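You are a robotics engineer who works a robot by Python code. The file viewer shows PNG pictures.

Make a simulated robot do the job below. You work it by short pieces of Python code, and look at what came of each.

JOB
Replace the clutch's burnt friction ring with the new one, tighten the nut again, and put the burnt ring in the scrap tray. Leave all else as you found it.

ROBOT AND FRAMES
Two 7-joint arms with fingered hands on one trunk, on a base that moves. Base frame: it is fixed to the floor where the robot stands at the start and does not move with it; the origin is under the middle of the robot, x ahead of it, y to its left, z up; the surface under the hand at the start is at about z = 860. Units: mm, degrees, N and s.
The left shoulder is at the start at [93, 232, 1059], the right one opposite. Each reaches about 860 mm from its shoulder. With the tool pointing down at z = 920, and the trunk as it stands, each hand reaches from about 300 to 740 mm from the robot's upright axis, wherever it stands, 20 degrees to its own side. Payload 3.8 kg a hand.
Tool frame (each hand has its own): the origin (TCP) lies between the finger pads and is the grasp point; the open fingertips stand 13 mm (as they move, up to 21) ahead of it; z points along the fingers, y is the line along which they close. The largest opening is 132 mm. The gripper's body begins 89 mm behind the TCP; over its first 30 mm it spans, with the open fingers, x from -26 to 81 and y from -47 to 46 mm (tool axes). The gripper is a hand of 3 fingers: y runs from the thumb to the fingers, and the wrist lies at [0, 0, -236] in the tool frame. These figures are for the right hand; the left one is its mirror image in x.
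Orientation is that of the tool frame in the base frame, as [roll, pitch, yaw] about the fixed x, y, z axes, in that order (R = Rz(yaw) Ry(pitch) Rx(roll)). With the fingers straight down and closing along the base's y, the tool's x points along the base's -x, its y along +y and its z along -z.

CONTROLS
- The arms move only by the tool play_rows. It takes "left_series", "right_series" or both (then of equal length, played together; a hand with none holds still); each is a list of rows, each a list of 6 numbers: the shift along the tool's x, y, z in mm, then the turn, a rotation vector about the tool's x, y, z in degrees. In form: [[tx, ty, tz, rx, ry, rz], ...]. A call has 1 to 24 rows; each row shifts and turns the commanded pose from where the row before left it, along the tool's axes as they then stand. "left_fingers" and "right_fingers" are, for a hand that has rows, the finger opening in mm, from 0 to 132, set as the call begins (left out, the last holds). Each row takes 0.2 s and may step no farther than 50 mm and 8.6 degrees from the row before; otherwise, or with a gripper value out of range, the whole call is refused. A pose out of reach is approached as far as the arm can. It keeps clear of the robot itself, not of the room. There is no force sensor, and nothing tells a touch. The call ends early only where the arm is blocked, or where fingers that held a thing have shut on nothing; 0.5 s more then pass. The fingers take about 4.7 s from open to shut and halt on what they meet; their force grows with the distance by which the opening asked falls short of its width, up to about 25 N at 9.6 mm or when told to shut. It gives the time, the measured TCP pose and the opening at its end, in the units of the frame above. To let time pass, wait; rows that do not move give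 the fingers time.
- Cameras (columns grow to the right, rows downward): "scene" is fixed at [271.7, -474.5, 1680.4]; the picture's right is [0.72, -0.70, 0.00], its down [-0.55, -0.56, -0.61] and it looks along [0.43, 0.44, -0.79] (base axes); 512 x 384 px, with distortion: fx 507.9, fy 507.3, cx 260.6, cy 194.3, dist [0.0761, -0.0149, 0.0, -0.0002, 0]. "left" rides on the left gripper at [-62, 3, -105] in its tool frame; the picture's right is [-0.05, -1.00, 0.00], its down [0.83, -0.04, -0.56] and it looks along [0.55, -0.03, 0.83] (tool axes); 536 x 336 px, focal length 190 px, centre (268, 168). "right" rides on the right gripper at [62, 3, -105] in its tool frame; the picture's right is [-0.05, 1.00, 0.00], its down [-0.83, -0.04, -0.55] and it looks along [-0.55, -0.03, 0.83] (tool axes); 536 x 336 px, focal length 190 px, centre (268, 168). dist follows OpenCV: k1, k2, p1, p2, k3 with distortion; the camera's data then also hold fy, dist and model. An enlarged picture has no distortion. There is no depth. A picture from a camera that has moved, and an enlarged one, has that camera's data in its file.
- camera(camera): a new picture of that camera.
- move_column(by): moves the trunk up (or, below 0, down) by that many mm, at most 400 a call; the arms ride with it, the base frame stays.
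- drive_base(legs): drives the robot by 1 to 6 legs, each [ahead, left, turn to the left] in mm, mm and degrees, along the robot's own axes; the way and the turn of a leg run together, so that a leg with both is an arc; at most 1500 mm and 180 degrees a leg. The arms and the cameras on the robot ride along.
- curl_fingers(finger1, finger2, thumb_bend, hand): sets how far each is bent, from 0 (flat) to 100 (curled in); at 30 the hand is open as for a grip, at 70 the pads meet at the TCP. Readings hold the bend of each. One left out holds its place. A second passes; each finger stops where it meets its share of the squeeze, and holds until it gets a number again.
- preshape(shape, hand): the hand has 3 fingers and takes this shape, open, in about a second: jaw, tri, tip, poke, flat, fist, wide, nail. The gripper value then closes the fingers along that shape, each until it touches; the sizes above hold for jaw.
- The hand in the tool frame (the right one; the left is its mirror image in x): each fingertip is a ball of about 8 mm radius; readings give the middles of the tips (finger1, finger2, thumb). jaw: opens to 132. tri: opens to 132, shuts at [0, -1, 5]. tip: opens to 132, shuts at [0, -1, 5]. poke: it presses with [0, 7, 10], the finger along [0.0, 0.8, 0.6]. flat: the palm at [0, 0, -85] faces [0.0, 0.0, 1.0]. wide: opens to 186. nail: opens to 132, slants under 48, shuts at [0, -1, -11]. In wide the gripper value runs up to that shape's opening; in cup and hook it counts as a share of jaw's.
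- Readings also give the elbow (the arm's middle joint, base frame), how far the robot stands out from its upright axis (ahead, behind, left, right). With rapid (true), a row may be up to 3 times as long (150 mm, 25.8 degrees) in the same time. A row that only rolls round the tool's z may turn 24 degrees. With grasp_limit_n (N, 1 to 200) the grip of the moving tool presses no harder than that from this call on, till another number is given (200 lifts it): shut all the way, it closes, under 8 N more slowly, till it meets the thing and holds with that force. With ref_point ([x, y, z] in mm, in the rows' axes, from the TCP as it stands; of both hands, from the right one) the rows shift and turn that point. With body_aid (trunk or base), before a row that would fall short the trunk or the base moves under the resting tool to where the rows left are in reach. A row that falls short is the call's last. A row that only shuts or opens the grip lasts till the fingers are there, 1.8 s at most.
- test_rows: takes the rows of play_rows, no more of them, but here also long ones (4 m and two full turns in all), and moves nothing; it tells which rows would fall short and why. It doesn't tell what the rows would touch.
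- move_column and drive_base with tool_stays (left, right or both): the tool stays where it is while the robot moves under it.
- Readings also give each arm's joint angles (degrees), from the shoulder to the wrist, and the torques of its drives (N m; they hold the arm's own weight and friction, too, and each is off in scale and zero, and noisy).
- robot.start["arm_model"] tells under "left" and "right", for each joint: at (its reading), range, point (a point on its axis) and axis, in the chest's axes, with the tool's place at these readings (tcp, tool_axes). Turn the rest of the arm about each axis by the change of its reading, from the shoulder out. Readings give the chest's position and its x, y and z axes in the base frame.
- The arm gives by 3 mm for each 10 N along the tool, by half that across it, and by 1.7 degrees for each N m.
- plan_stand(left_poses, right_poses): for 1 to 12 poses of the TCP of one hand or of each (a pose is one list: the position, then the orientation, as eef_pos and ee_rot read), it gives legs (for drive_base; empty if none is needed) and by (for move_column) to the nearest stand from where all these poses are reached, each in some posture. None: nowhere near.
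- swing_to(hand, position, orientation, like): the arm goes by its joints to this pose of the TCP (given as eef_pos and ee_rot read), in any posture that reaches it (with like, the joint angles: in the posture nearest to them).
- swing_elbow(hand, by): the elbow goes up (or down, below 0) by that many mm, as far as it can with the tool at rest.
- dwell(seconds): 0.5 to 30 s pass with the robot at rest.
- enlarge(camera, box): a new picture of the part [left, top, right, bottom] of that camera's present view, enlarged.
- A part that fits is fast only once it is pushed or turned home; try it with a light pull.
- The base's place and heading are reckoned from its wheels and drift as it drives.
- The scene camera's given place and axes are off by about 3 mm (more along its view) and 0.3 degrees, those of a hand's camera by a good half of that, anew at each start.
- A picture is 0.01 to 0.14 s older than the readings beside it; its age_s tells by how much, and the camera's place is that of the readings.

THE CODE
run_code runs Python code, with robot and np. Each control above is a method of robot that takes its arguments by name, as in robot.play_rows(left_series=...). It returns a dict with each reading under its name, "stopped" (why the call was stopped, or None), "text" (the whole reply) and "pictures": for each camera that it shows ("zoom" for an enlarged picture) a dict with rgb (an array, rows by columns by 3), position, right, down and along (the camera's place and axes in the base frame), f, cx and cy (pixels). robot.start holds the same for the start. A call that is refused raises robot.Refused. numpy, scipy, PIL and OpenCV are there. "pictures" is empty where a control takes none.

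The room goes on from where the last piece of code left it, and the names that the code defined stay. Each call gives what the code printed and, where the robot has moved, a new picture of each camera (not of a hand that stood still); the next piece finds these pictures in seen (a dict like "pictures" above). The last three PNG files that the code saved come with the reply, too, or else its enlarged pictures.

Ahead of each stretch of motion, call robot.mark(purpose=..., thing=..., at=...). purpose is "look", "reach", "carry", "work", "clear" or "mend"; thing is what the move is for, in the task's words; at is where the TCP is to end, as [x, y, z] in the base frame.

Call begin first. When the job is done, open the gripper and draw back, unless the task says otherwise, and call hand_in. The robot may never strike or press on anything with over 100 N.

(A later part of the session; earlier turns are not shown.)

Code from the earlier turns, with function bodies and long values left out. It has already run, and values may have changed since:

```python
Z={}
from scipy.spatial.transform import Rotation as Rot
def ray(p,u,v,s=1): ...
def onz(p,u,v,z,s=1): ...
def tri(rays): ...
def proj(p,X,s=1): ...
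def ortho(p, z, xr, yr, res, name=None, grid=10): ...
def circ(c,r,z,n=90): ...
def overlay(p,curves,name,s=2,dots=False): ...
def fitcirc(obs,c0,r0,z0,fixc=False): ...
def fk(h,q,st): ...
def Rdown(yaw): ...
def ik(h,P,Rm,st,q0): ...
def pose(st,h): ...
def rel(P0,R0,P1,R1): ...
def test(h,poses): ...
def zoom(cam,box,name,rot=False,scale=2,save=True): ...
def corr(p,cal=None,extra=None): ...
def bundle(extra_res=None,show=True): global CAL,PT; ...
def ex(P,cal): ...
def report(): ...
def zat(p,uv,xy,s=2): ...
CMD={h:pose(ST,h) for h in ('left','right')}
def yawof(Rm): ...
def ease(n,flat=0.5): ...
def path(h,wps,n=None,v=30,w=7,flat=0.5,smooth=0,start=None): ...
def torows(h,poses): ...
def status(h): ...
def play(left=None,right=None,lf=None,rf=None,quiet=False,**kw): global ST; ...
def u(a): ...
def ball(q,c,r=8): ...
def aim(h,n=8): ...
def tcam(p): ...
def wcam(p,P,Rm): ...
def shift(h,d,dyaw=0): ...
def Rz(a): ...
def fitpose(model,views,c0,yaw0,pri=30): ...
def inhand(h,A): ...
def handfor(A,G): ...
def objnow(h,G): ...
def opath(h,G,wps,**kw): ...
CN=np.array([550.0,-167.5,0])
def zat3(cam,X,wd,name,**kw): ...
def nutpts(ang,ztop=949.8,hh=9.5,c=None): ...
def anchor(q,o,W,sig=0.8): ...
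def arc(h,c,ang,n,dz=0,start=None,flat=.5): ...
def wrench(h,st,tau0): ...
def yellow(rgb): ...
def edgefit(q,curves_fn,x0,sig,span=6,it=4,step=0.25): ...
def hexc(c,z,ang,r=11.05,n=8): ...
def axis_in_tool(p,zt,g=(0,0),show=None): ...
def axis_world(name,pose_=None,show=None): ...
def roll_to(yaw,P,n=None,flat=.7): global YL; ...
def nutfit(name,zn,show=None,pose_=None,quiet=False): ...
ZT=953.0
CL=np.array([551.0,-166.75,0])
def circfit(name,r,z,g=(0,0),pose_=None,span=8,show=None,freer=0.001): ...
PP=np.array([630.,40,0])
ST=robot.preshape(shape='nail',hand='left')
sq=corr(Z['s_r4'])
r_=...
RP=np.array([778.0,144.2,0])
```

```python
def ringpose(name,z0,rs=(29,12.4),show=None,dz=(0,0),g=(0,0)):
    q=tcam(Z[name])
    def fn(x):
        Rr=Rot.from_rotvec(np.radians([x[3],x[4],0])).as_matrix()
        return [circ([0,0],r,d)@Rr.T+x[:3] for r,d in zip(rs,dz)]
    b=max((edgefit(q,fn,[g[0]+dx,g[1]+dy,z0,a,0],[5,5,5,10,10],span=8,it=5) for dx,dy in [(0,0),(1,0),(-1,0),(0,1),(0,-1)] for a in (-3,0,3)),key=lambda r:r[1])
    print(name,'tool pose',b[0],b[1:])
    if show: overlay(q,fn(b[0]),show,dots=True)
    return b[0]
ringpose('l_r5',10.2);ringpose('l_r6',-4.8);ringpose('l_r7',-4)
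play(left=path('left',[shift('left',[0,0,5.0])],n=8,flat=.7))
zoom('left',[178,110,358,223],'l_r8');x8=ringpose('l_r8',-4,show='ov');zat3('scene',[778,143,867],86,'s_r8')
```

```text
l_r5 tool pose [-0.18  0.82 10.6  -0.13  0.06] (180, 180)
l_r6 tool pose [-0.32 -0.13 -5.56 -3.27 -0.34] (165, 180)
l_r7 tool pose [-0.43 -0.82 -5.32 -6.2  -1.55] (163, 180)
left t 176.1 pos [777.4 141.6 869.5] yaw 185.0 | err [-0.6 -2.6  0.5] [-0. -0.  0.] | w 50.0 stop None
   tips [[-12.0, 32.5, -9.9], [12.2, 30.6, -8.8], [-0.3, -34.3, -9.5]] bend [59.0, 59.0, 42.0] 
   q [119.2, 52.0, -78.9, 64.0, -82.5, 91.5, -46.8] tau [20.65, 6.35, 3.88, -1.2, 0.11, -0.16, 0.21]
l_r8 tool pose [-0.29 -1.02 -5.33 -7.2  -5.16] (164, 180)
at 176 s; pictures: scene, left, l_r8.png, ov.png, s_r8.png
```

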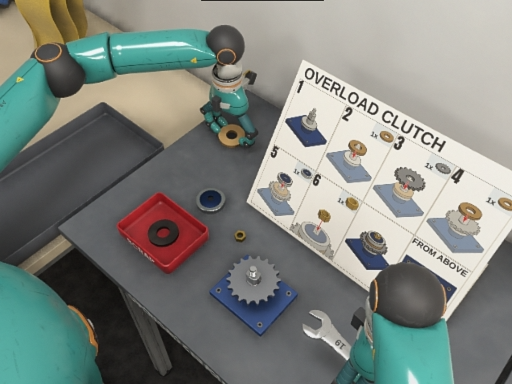

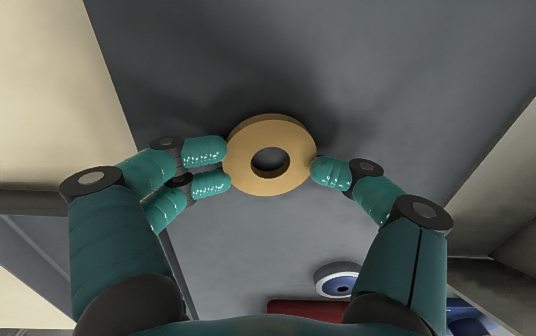

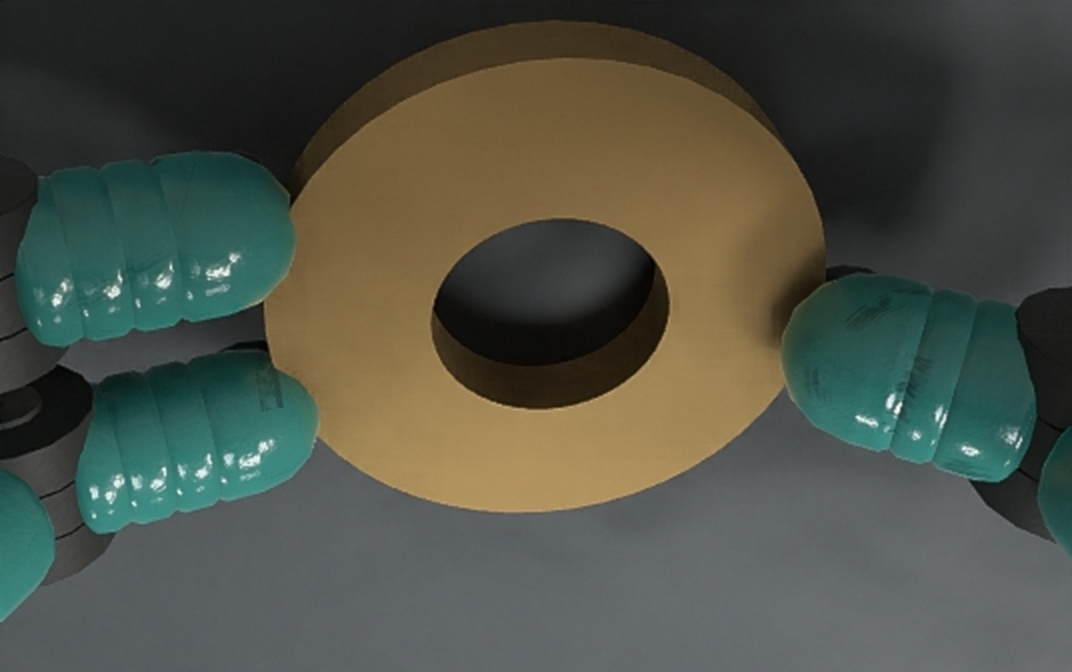

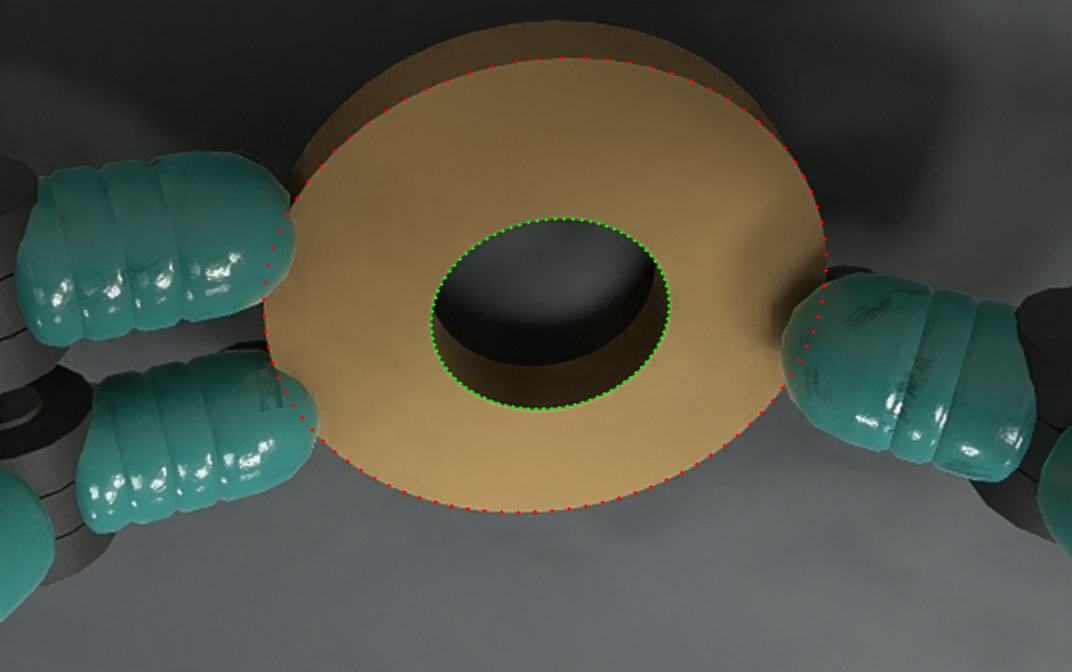

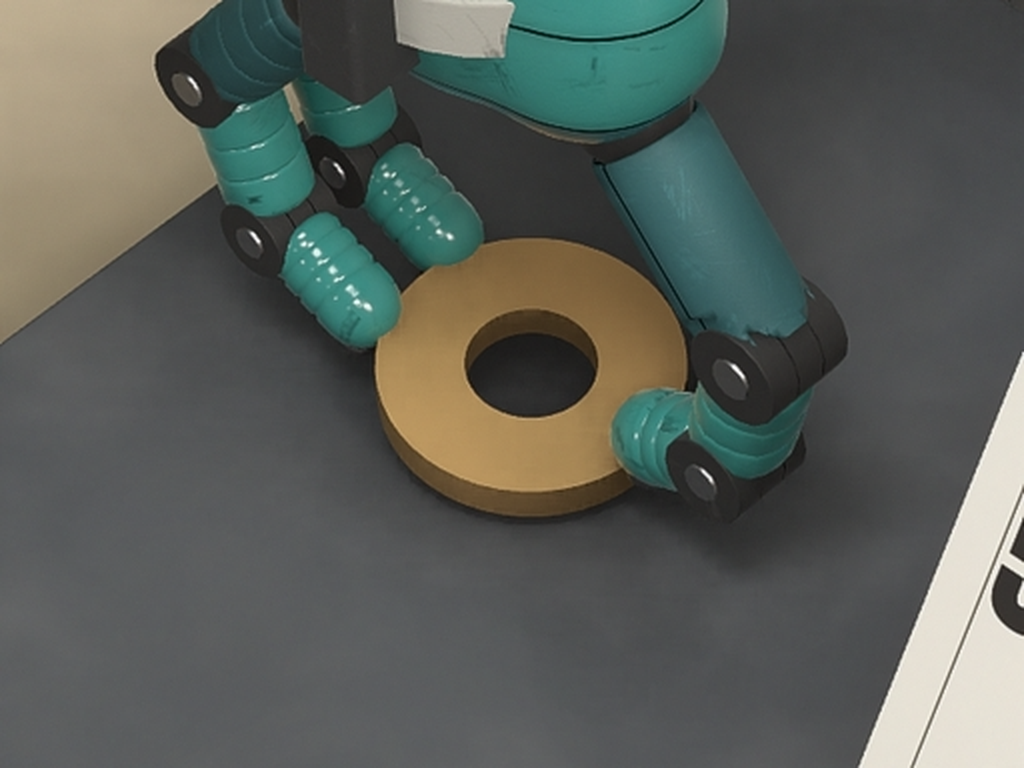

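```python
CMD['left']=(CMD['left'][0]+[-0.3,-1.9,0.3],CMD['left'][1])
def Gfrom(x): return np.array(x[:3]),Rot.from_rotvec(np.radians([x[3],x[4],0])).as_matrix()
Gr=Gfrom(x8);O=objnow('left',Gr)
pl=opath('left',Gr,[(O[0]+[-8,-2,22],O[1]),(np.array([680,95,920.]),O[1]),(CL+[28,62,972],Rdown(185)),(CL+[0,0,970],Rdown(185))],n=20,smooth=.7,flat=.55)
print(robot.test_rows(left_series=torows('left',pl))['text'])
play(left=pl)
zoom('left',[178,110,358,223],'l_r9');x9=ringpose('l_r9',-4);zat3('right',CN+[0,0,945],100,'r_r9');zat3('scene',CN+[0,0,950],86,'s_r9')
```

```text
every row is in reach
left fingertips at the last pose, as now bent (base frame): [[560.0, -132.0, 969.0], [536.0, -135.0, 970.0], [554.0, -199.0, 977.0]]
left t 180.6 pos [ 549.2 -167.2  964. ] yaw 184.9 | err [-1.   -0.73 -0.63] [ 0.13 -0.13  0.21] | w 50.4 stop None
   tips [[-11.8, 31.1, -9.2], [12.2, 30.6, -8.8], [0.0, -32.6, -8.4]] bend [58.0, 59.0, 42.0] 
   q [135.3, 29.0, -72.3, 86.4, -68.6, 89.0, 3.8] tau [17.85, 7.59, 4.56, -1.43, 0.22, -0.33, 0.21]
l_r9 tool pose [-0.33 -0.53 -5.21 -6.42 -3.63] (153, 180)
at 181 s; pictures: scene, left, l_r9.png, r_r9.png, s_r9.png
```

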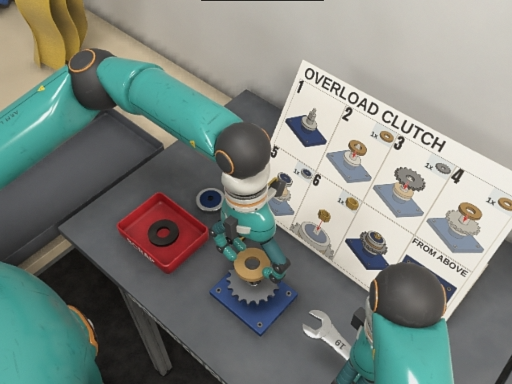

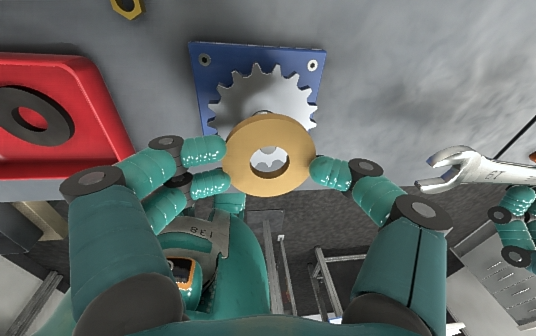

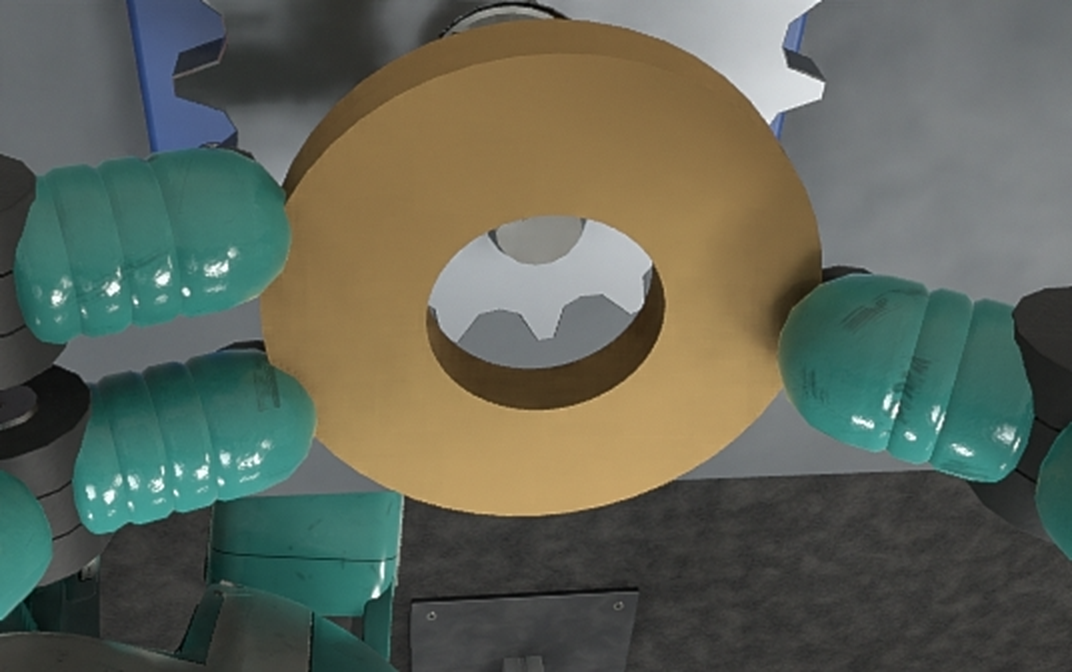

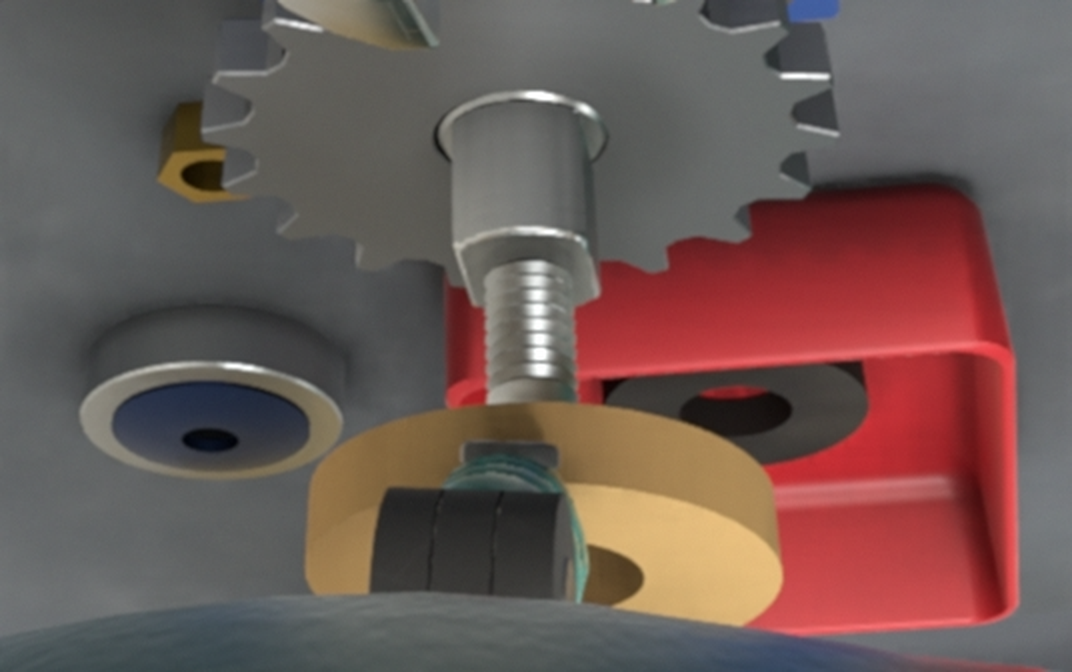

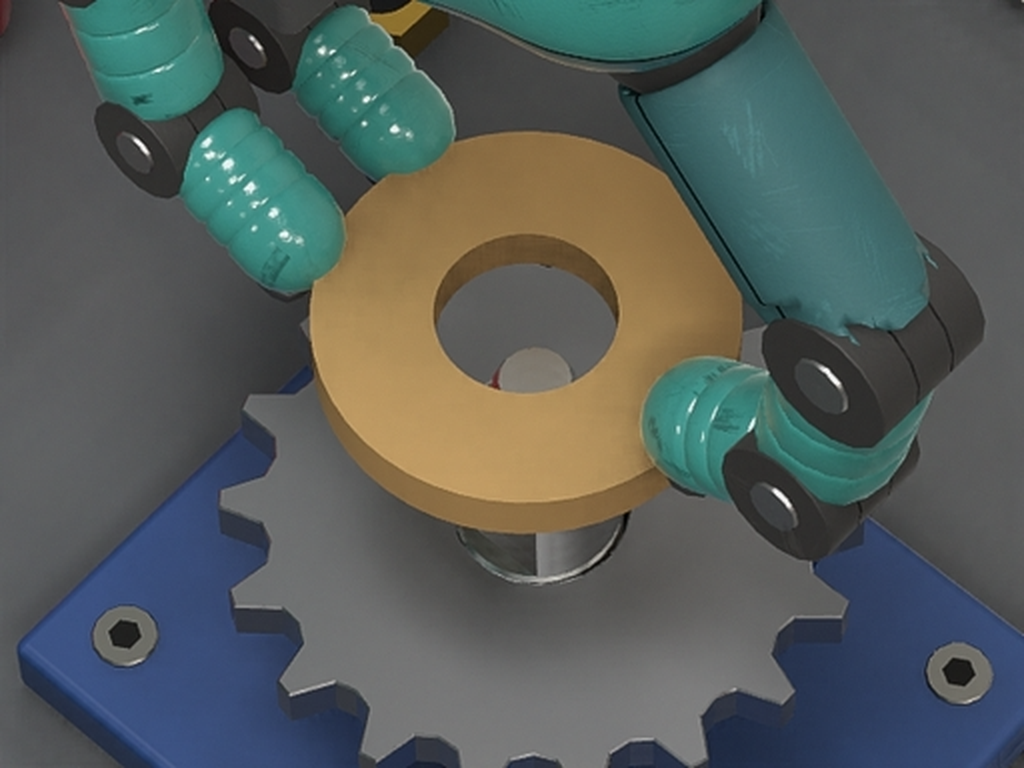

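```python
q=tcam(Z['l_b1']);print('shoulder',[932.3-zat(q,uv,xy)[2] for uv,xy in [((545,296),(-9.0,0))]],onz(q,428,365,932.3-936,2),onz(q,653,365,932.3-936,2))
q=corr(Z['r_shaft']);print(zat(q,(531,480),CN),zat(q,(520,270),CN+[0,-12,0]),zat(q,(520,113),CN+[0,-29,0]),zat(q,(520,48),CN+[0,-29,0]))
Gr=Gfrom(x9)
play(left=opath('left',Gr,[(CL+[0,0,948.5],Rdown(185))],n=5))
zoom('left',[178,110,358,223],'l_r10');x10=ringpose('l_r10',-5);zat3('scene',CN+[0,0,940],86,'s_r10');zat3('right',CN+[0,0,938],100,'r_r10')
def stud_world(name,show=None):
    qw=wcam(Z[name],*CMD['left']);fn=lambda x:[circ(x,4.85,ZT,40)]
    b=max((edgefit(qw,fn,CL[:2]+[dx,dy],[4,4],span=3) for dx in (-2,-1,0,1,2) for dy in (-2,-1,0,1,2)),key=lambda r:r[1])
    if show: overlay(qw,fn(b[0]),show,dots=True)
    print('stud',b);return b[0]
sw=stud_world('l_r10');O=objnow('left',Gfrom(x10));print('ring',O[0],O[1][:,2],'need',sw-O[0][:2])
sq=corr(Z['s_r10'])
a_=max((edgefit(sq,lambda x:[circ(x,4.85,952.3,40)],CN[:2]+[dx,dy],[4,4],span=3) for dx in (-1,0,1) for dy in (-1,0,1)),key=lambda r:r[1])
b_=max((edgefit(sq,lambda x:[circ(x,29.1,O[0][2]-.7),circ(x,12.4,O[0][2]-.7)],CN[:2]+[dx,dy],[4,4]) for dx in (-1,0,1) for dy in (-1,0,1)),key=lambda r:r[1]);print(a_,b_,'need',a_[0]-b_[0])
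```

```text
shoulder [935.799794693325] [-0.31 11.83 -3.7 ] [ -1.59 -11.65  -3.7 ]
[ 551.02 -167.54  952.02] [ 550.88 -179.53  934.74] [ 549.5  -196.48  925.18] [ 549.18 -196.47  917.34]
left t 181.9 pos [ 550.6 -167.1  941.8] yaw 184.8 | err [ 0.25 -0.24 -1.49] [0.02 0.08 0.  ] | w 50.4 stop None
   tips [[-11.8, 31.1, -9.2], [12.2, 30.6, -8.8], [0.0, -32.6, -8.4]] bend [58.0, 59.0, 42.0] 
   q [134.1, 28.4, -73.9, 88.0, -71.2, 87.3, 4.9] tau [17.8, 6.91, 4.08, -1.22, 0.09, -0.28, 0.22]
l_r10 tool pose [-0.28 -0.54 -5.13 -6.42 -3.62] (154, 180)
stud (array([ 550.33, -166.33]), 25, 40)
ring [ 550.95 -166.77  948.42] [-0. -0. -1.] need [-0.61  0.44]
(array([ 550.53, -167.12]), 35, 40) (array([ 550.83, -167.58]), 142, 180) need [-0.3   0.45]
at 182 s; pictures: scene, left, l_r10.png, s_r10.png, r_r10.png
```

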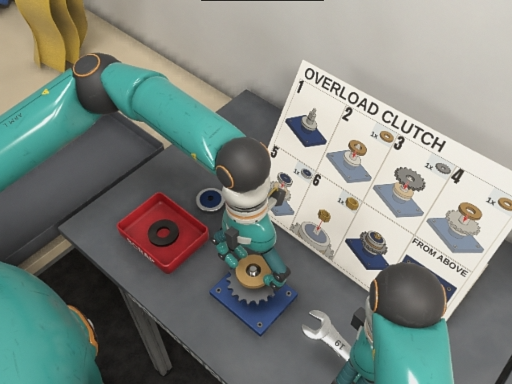

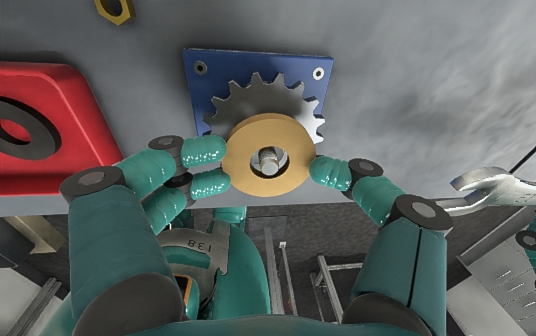

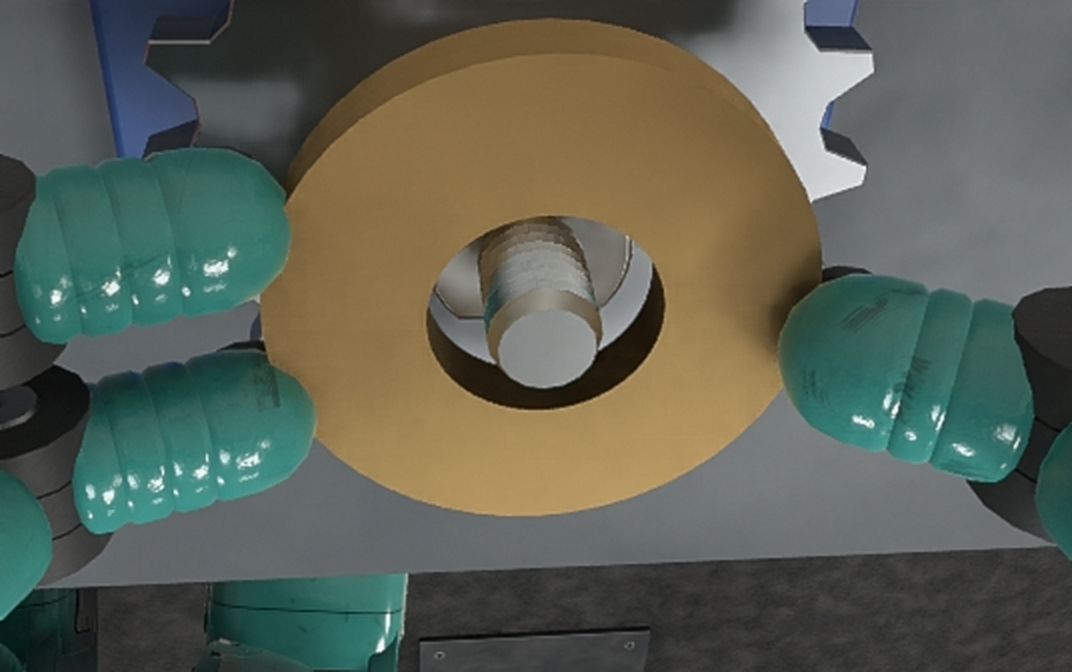

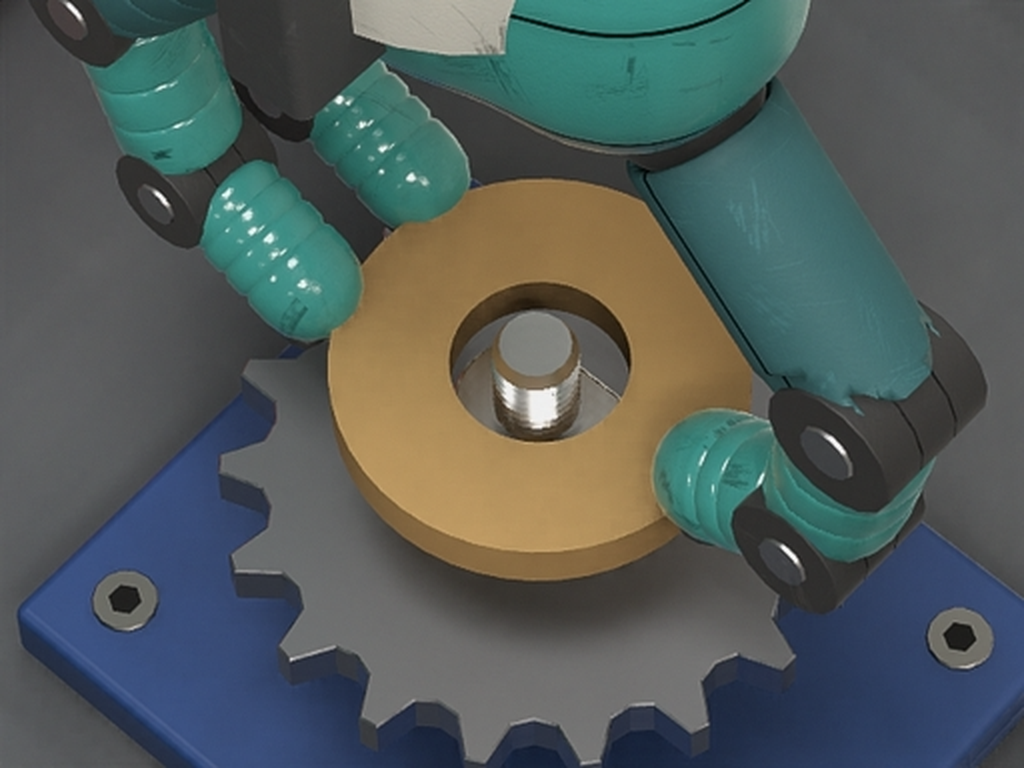

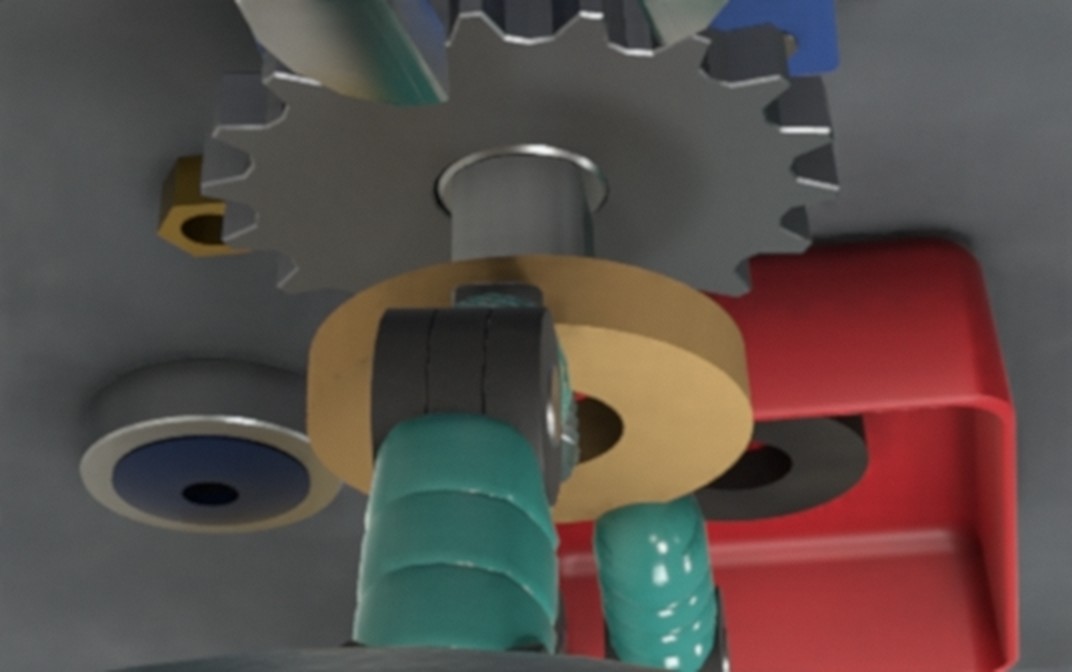

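```python
play(left=path('left',[shift('left',[-0.4,0.45,-2]),shift('left',[-0.4,0.45,-9])],n=6))
zoom('left',[178,110,358,223],'l_r11',save=False);x11=ringpose('l_r11',-5)
if np.abs(x11-x10).max()<1.3 and pose(ST,'left')[0][2]-CMD['left'][0][2]<1.5:
    play(left=path('left',[shift('left',[0,0,-11.8])],n=5))
zoom('left',[178,110,358,223],'l_r12');ringpose('l_r12',-5);zat3('scene',CN+[0,0,930],86,'s_r12');zat3('right',CN+[0,0,930],100,'r_r12')
```

```text
left t 183.4 pos [ 550.7 -165.8  932.9] yaw 184.9 | err [ 0.75  0.61 -1.39] [-0.08  0.07  0.11] | w 50.4 stop None
   tips [[-11.8, 31.1, -9.2], [12.2, 30.6, -8.8], [-0.3, -34.4, -9.2]] bend [59.0, 59.0, 42.0] 
   q [133.3, 28.6, -74.3, 89.1, -71.9, 86.4, 5.3] tau [17.19, 6.9, 4.16, -1.69, 0.23, 0.13, 0.17]
l_r11 tool pose [-0.32 -0.67 -5.15 -6.5  -3.4 ] (129, 180)
left t 184.8 pos [ 550.4 -167.8  922. ] yaw 184.9 | err [ 0.45 -1.39 -0.49] [-0.08  0.07  0.11] | w 50.3 stop None
   tips [[-11.8, 31.1, -9.2], [12.2, 31.7, -8.8], [-0.5, -33.5, -10.2]] bend [59.0, 59.0, 42.0] 
   q [132.4, 28.4, -74.9, 89.8, -72.9, 85.5, 5.7] tau [17.0, 6.31, 3.68, -0.69, 0.78, 0.23, 0.2]
l_r12 tool pose [-0.39 -0.54 -5.35 -5.68 -5.83] (95, 180)
at 185 s; pictures: scene, left, l_r12.png, s_r12.png, r_r12.png
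```

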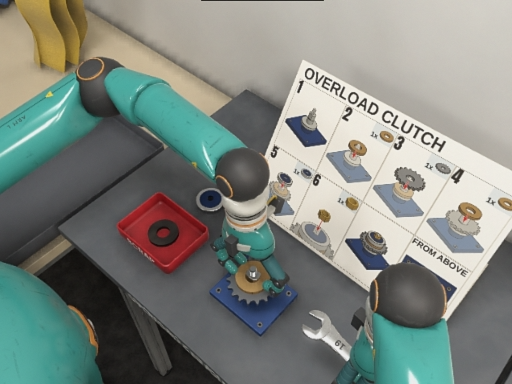

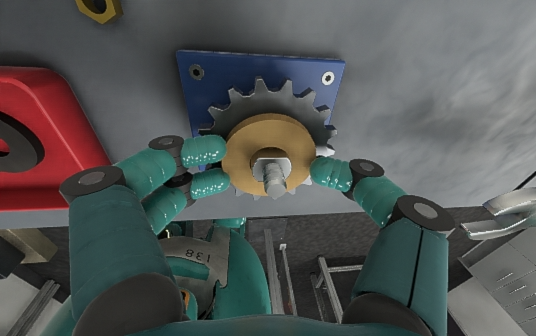

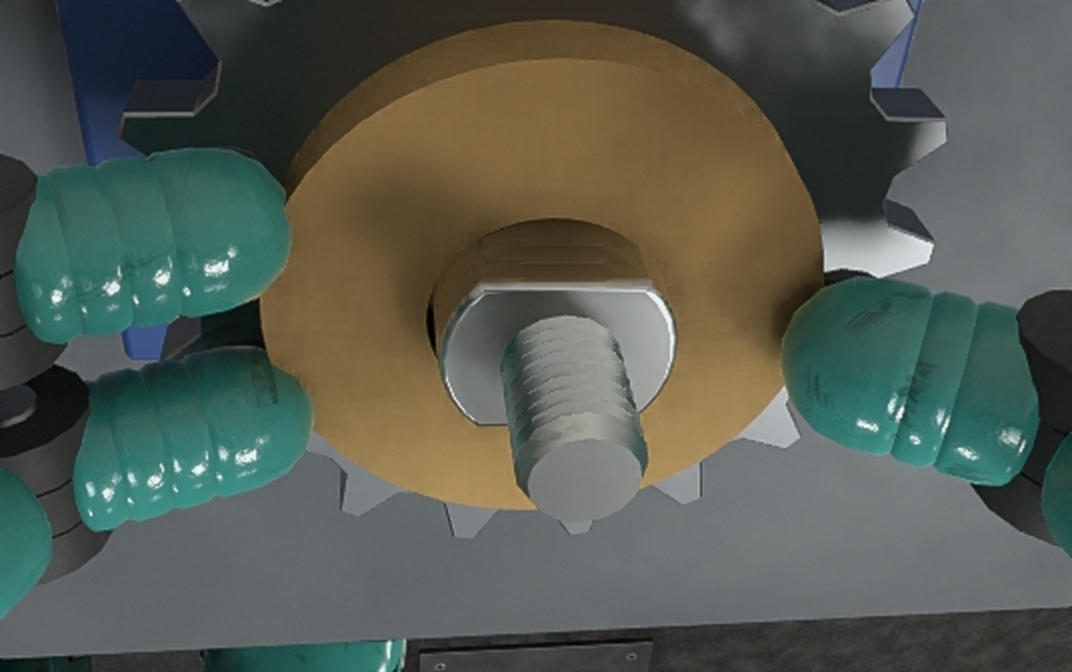

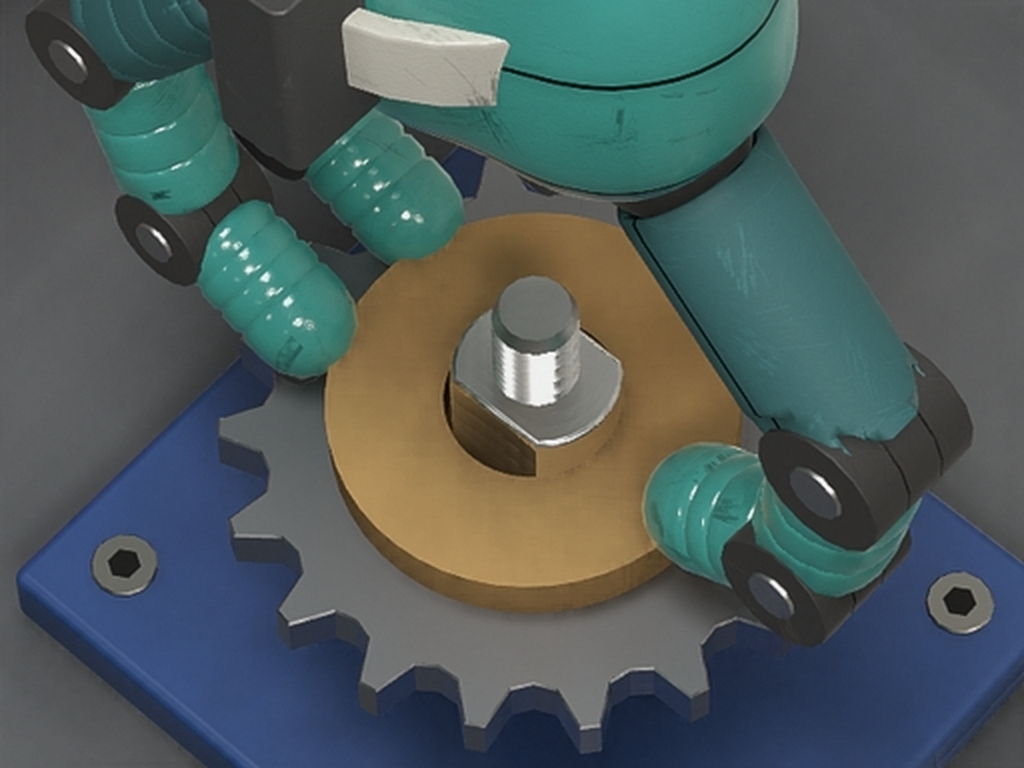

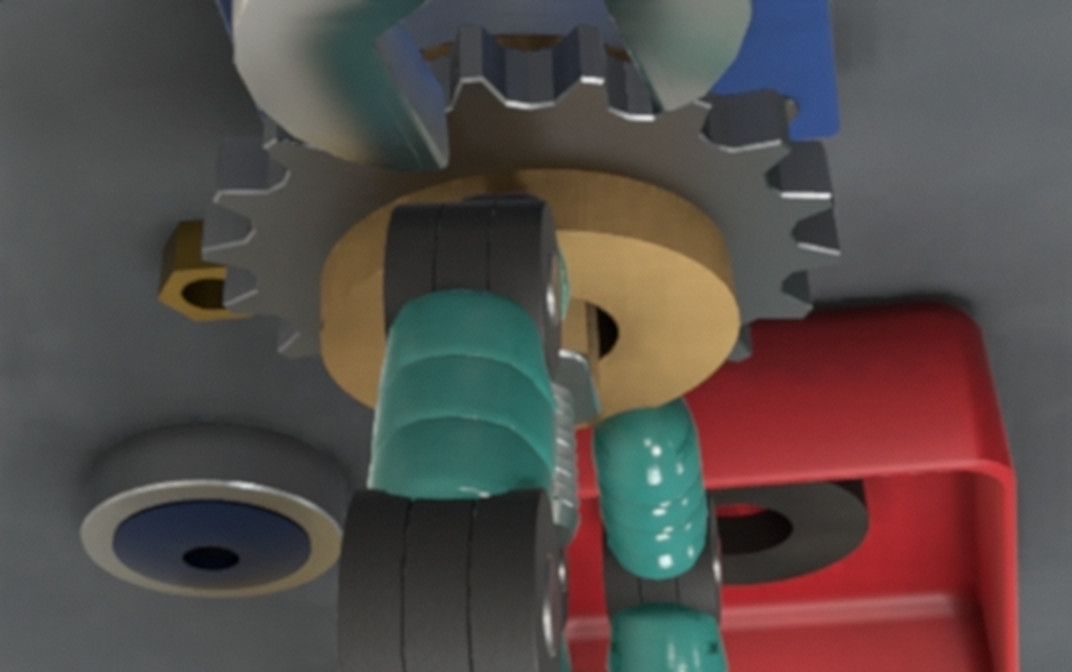

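```python
robot.mark(purpose='clear',thing='new ring',at=[551,-166.7,968])
play(left=path('left',[shift('left',[0,0,3])],n=3),lf=58,quiet=True)
zat3('right',CN+[0,0,930],100,'r_r13')
robot.mark(purpose='reach',thing='pressure plate',at=[630,40,873])
pl=path('left',[shift('left',[0,0,12]),(CL+[0,0,972],Rdown(185)),(CL+[26,66,972],Rdown(185)),(PP+[-6,-16,930],Rdown(185))],n=13,smooth=.4,flat=.55)
play(left=pl,quiet=True)
ST=robot.preshape(shape='jaw',hand='left')
play(left=path('left',[(PP+[0,0,905],Rdown(185)),(PP+[-0.4,0.2,890],Rdown(185))],n=11,smooth=.4),lf=69)
zoom('left',[178,90,358,203],'l_p7');circfit('l_p7',22.1,870.8);zat3('scene',CN+[0,0,930],86,'s_r13')
```

```text
left t 194.4 pos [630.   40.5 890.1] yaw 185.1 | err [0.4 0.3 0.1] [ 0.13 -0.29  0.1 ] | w 68.7 stop None
   tips [[-12.3, 41.8, 4.6], [12.2, 42.2, 5.6], [0.4, -44.1, 4.6]] bend [49.0, 49.0, 49.0] 
   q [123.4, 55.8, -77.3, 101.9, -78.5, 90.2, -11.6] tau [17.34, 4.94, 4.18, -1.42, 0.04, -0.12, 0.22]
l_p7 r 22.1 tool [ 0.77  0.06 22.1 ] world [628.82  40.19 870.8 ] (78, 90)
at 194 s; pictures: scene, left, r_r13.png, l_p7.png, s_r13.png
```

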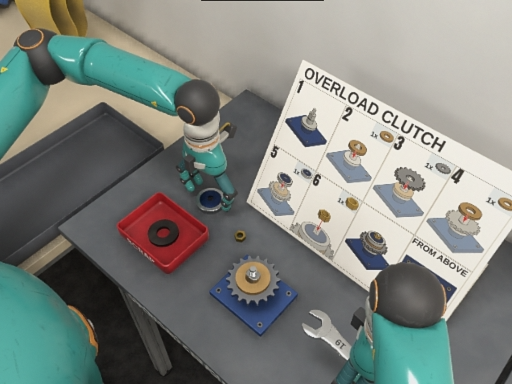

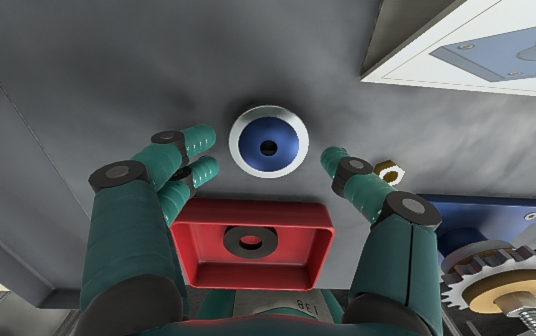

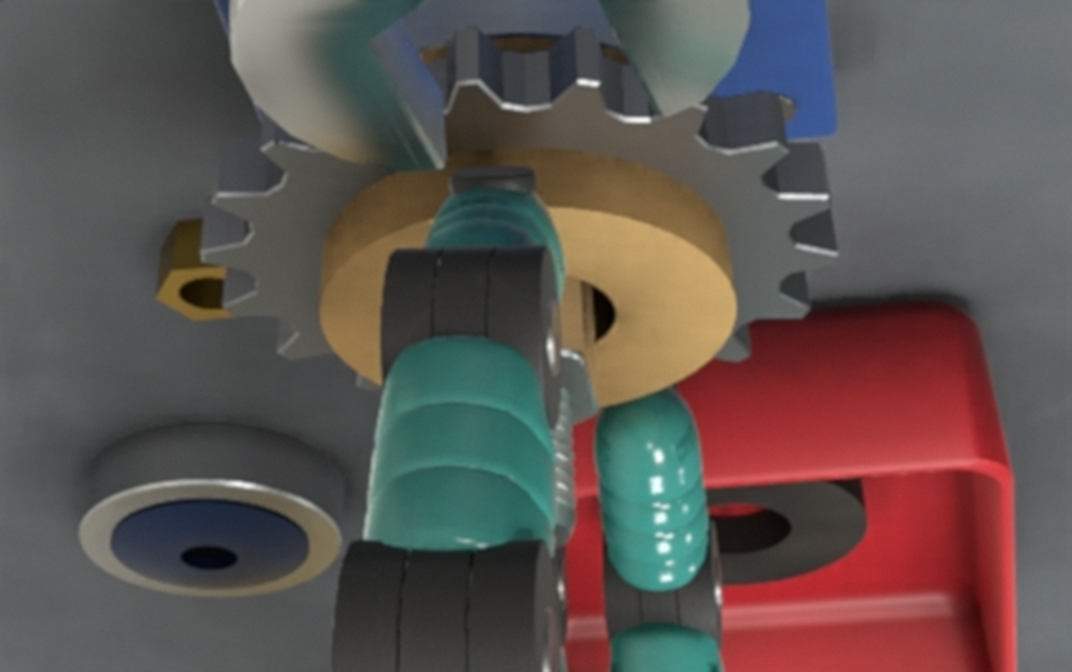

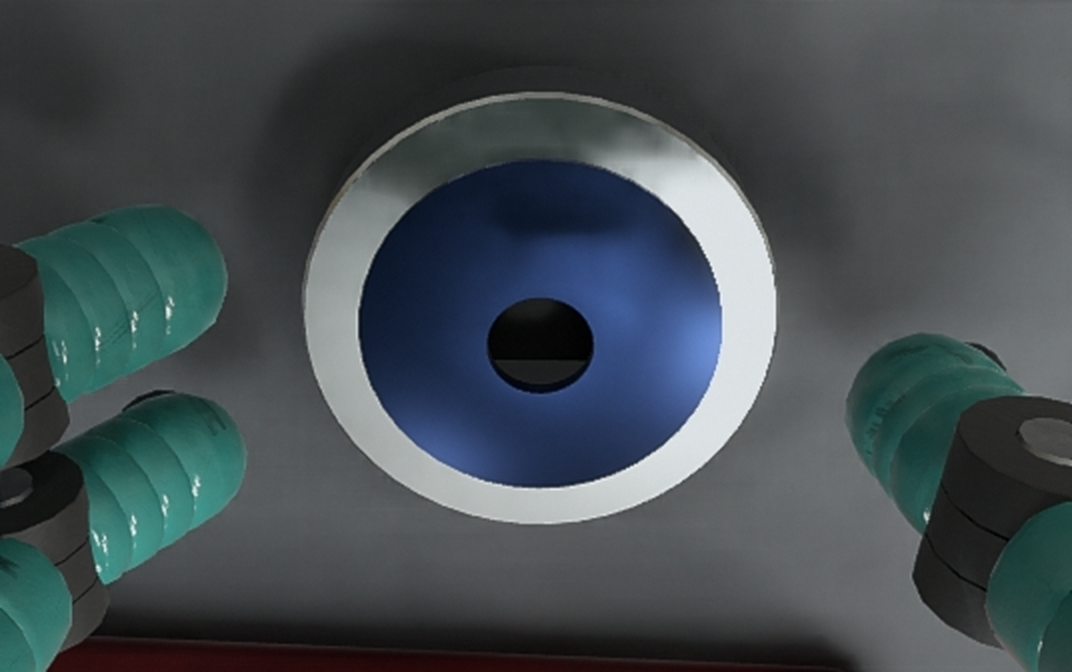

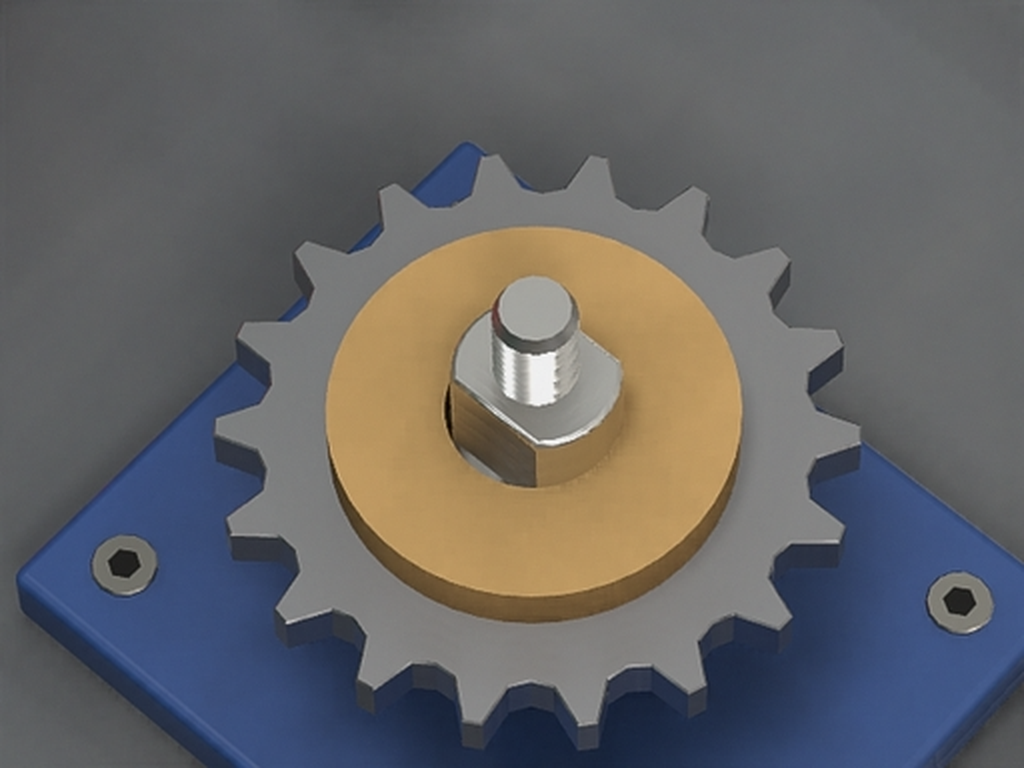

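```python
play(left=path('left',[(np.array([629.3,40.2,872.6]),Rdown(185))],n=5))
play(left=[CMD['left']]*4,lf=48)
zoom('left',[178,100,358,213],'l_p8',save=False);xa=ringpose('l_p8',2.5,rs=(22.1,6.3),dz=(0,-3.6))
robot.mark(purpose='carry',thing='pressure plate',at=[551,-166.7,940])
play(left=path('left',[shift('left',[0,0,10])],n=5))
zoom('left',[178,100,358,213],'l_p9');xb=ringpose('l_p9',2.5,rs=(22.1,6.3),dz=(0,-3.6),show='ov')
ringpose('l_p5',2.5,rs=(22.1,6.3),dz=(0,-3.6));ringpose('l_p6',2.5,rs=(22.1,6.3),dz=(0,-3.6));ringpose('l_p7',19,rs=(22.1,6.3),dz=(0,-3.6))
zoom('left',[226,132,316,188],'l_key1')
```

```text
left t 195.9 pos [629.1  40.2 874.1] yaw 185.1 | err [-0.2  0.   1.5] [ 0.22 -0.18  0.1 ] | w 68.7 stop None
   tips [[-12.3, 41.8, 4.6], [12.2, 42.2, 5.6], [0.4, -44.1, 4.6]] bend [49.0, 49.0, 49.0] 
   q [121.9, 55.4, -77.9, 102.5, -80.0, 89.0, -11.1] tau [15.75, 4.66, 2.98, -1.16, 0.32, -0.21, 0.21]
STOPPED t: 196.8
left_eef_pos: [628.8, 40.6, 874.3]
left_ee_rot: [179.7, 0.1, -174.9]
left_width: 54.2
left_shape: jaw
left_bend: [54.0, 54.0, 53.0]
left_fingertips: [[-12.9, 34.8, 5.4], [12.7, 34.3, 5.9], [-1.0, -36.9, 3.5]]
left_joint angles: [122.0, 55.4, -77.9, 102.5, -80.0, 89.1, -11.1]
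left_joint torques: [17.72, 6.15, 4.17, -0.91, 0.14, -0.37, 0.15]
left_elbow: [520.1, 317.5, 1111.1]
right_eef_pos: [545.5, -403.5, 964.3]
right_ee_rot: [-179.8, 0.3, -91.9]
right_width: 0.0
right_shape: nail
right_bend: [77.0, 77.0, 91.0]
right_fingertips: [[11.6, 3.2, -11.2], [-12.3, 2.7, -11.5], [0.3, -0.6, -17.0]]
right_joint angles: [103.2, 105.5, -52.4, 116.8, -67.9, 100.0, 43.9]
right_joint torques: [6.58, 6.12, 6.42, -1.78, -0.02, 0.05, 0.2]
right_elbow: [312.9, -575.3, 1138.3]
left joints allow a turn about the tool's z of: [160.0, -180.0]
trunk travel left (down, up): [-346.0, 135.0]
robot x, y, heading: [128.3, -40.6, 0.3]
stands out: [585.0, 280.0, 420.0, 609.0]
chest position: [178.5, -44.3, 1044.8]
chest axes: [[0.8715, 0.0041, -0.4904], [-0.0047, 1.0, -0.0001], [0.4904, 0.0024, 0.8715]]
stopped in row 1 (right hand): the held thing left the tool; the commanded pose is now the measured one
left t 196.8 pos [628.8  40.6 874.3] yaw 185.1 | err [-0.5  0.4  1.7] [ 0.31 -0.07  0.1 ] | w 54.2 stop stopped in row 1 (right hand): the held thing left the tool; the commanded pose is now the measured one
   tips [[-12.9, 34.8, 5.4], [12.7, 34.3, 5.9], [-1.0, -36.9, 3.5]] bend [54.0, 54.0, 53.0] 
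   q [122.0, 55.4, -77.9, 102.5, -80.0, 89.1, -11.1] tau [17.72, 6.15, 4.17, -0.91, 0.14, -0.37, 0.15]
l_p8 tool pose [-0.86  0.81  3.7   0.08  3.3 ] (143, 180)
left t 198.4 pos [630.1  40.  884.1] yaw 185.1 | err [ 0.8 -0.2  1.5] [ 0.12 -0.19  0.1 ] | w 50.6 stop None
   tips [[-12.9, 34.8, 5.4], [12.7, 34.3, 5.9], [0.9, -34.5, 4.1]] bend [54.0, 54.0, 55.0] 
   q [122.7, 55.7, -77.3, 102.2, -79.2, 89.9, -11.4] tau [18.92, 5.34, 5.24, -1.61, 0.19, -0.1, 0.22]
l_p9 tool pose [-0.72  1.4   4.31  0.01  3.88] (144, 180)
l_p5 tool pose [0.66 0.32 3.22 0.28 3.08] (137, 180)
l_p6 tool pose [ 0.43 -0.17  3.32  0.15  3.13] (144, 180)
l_p7 tool pose [ 0.48  0.07 19.64  0.07  3.29] (152, 180)
at 198 s; pictures: scene, right, left, l_p9.png, ov.png, l_key1.png
```

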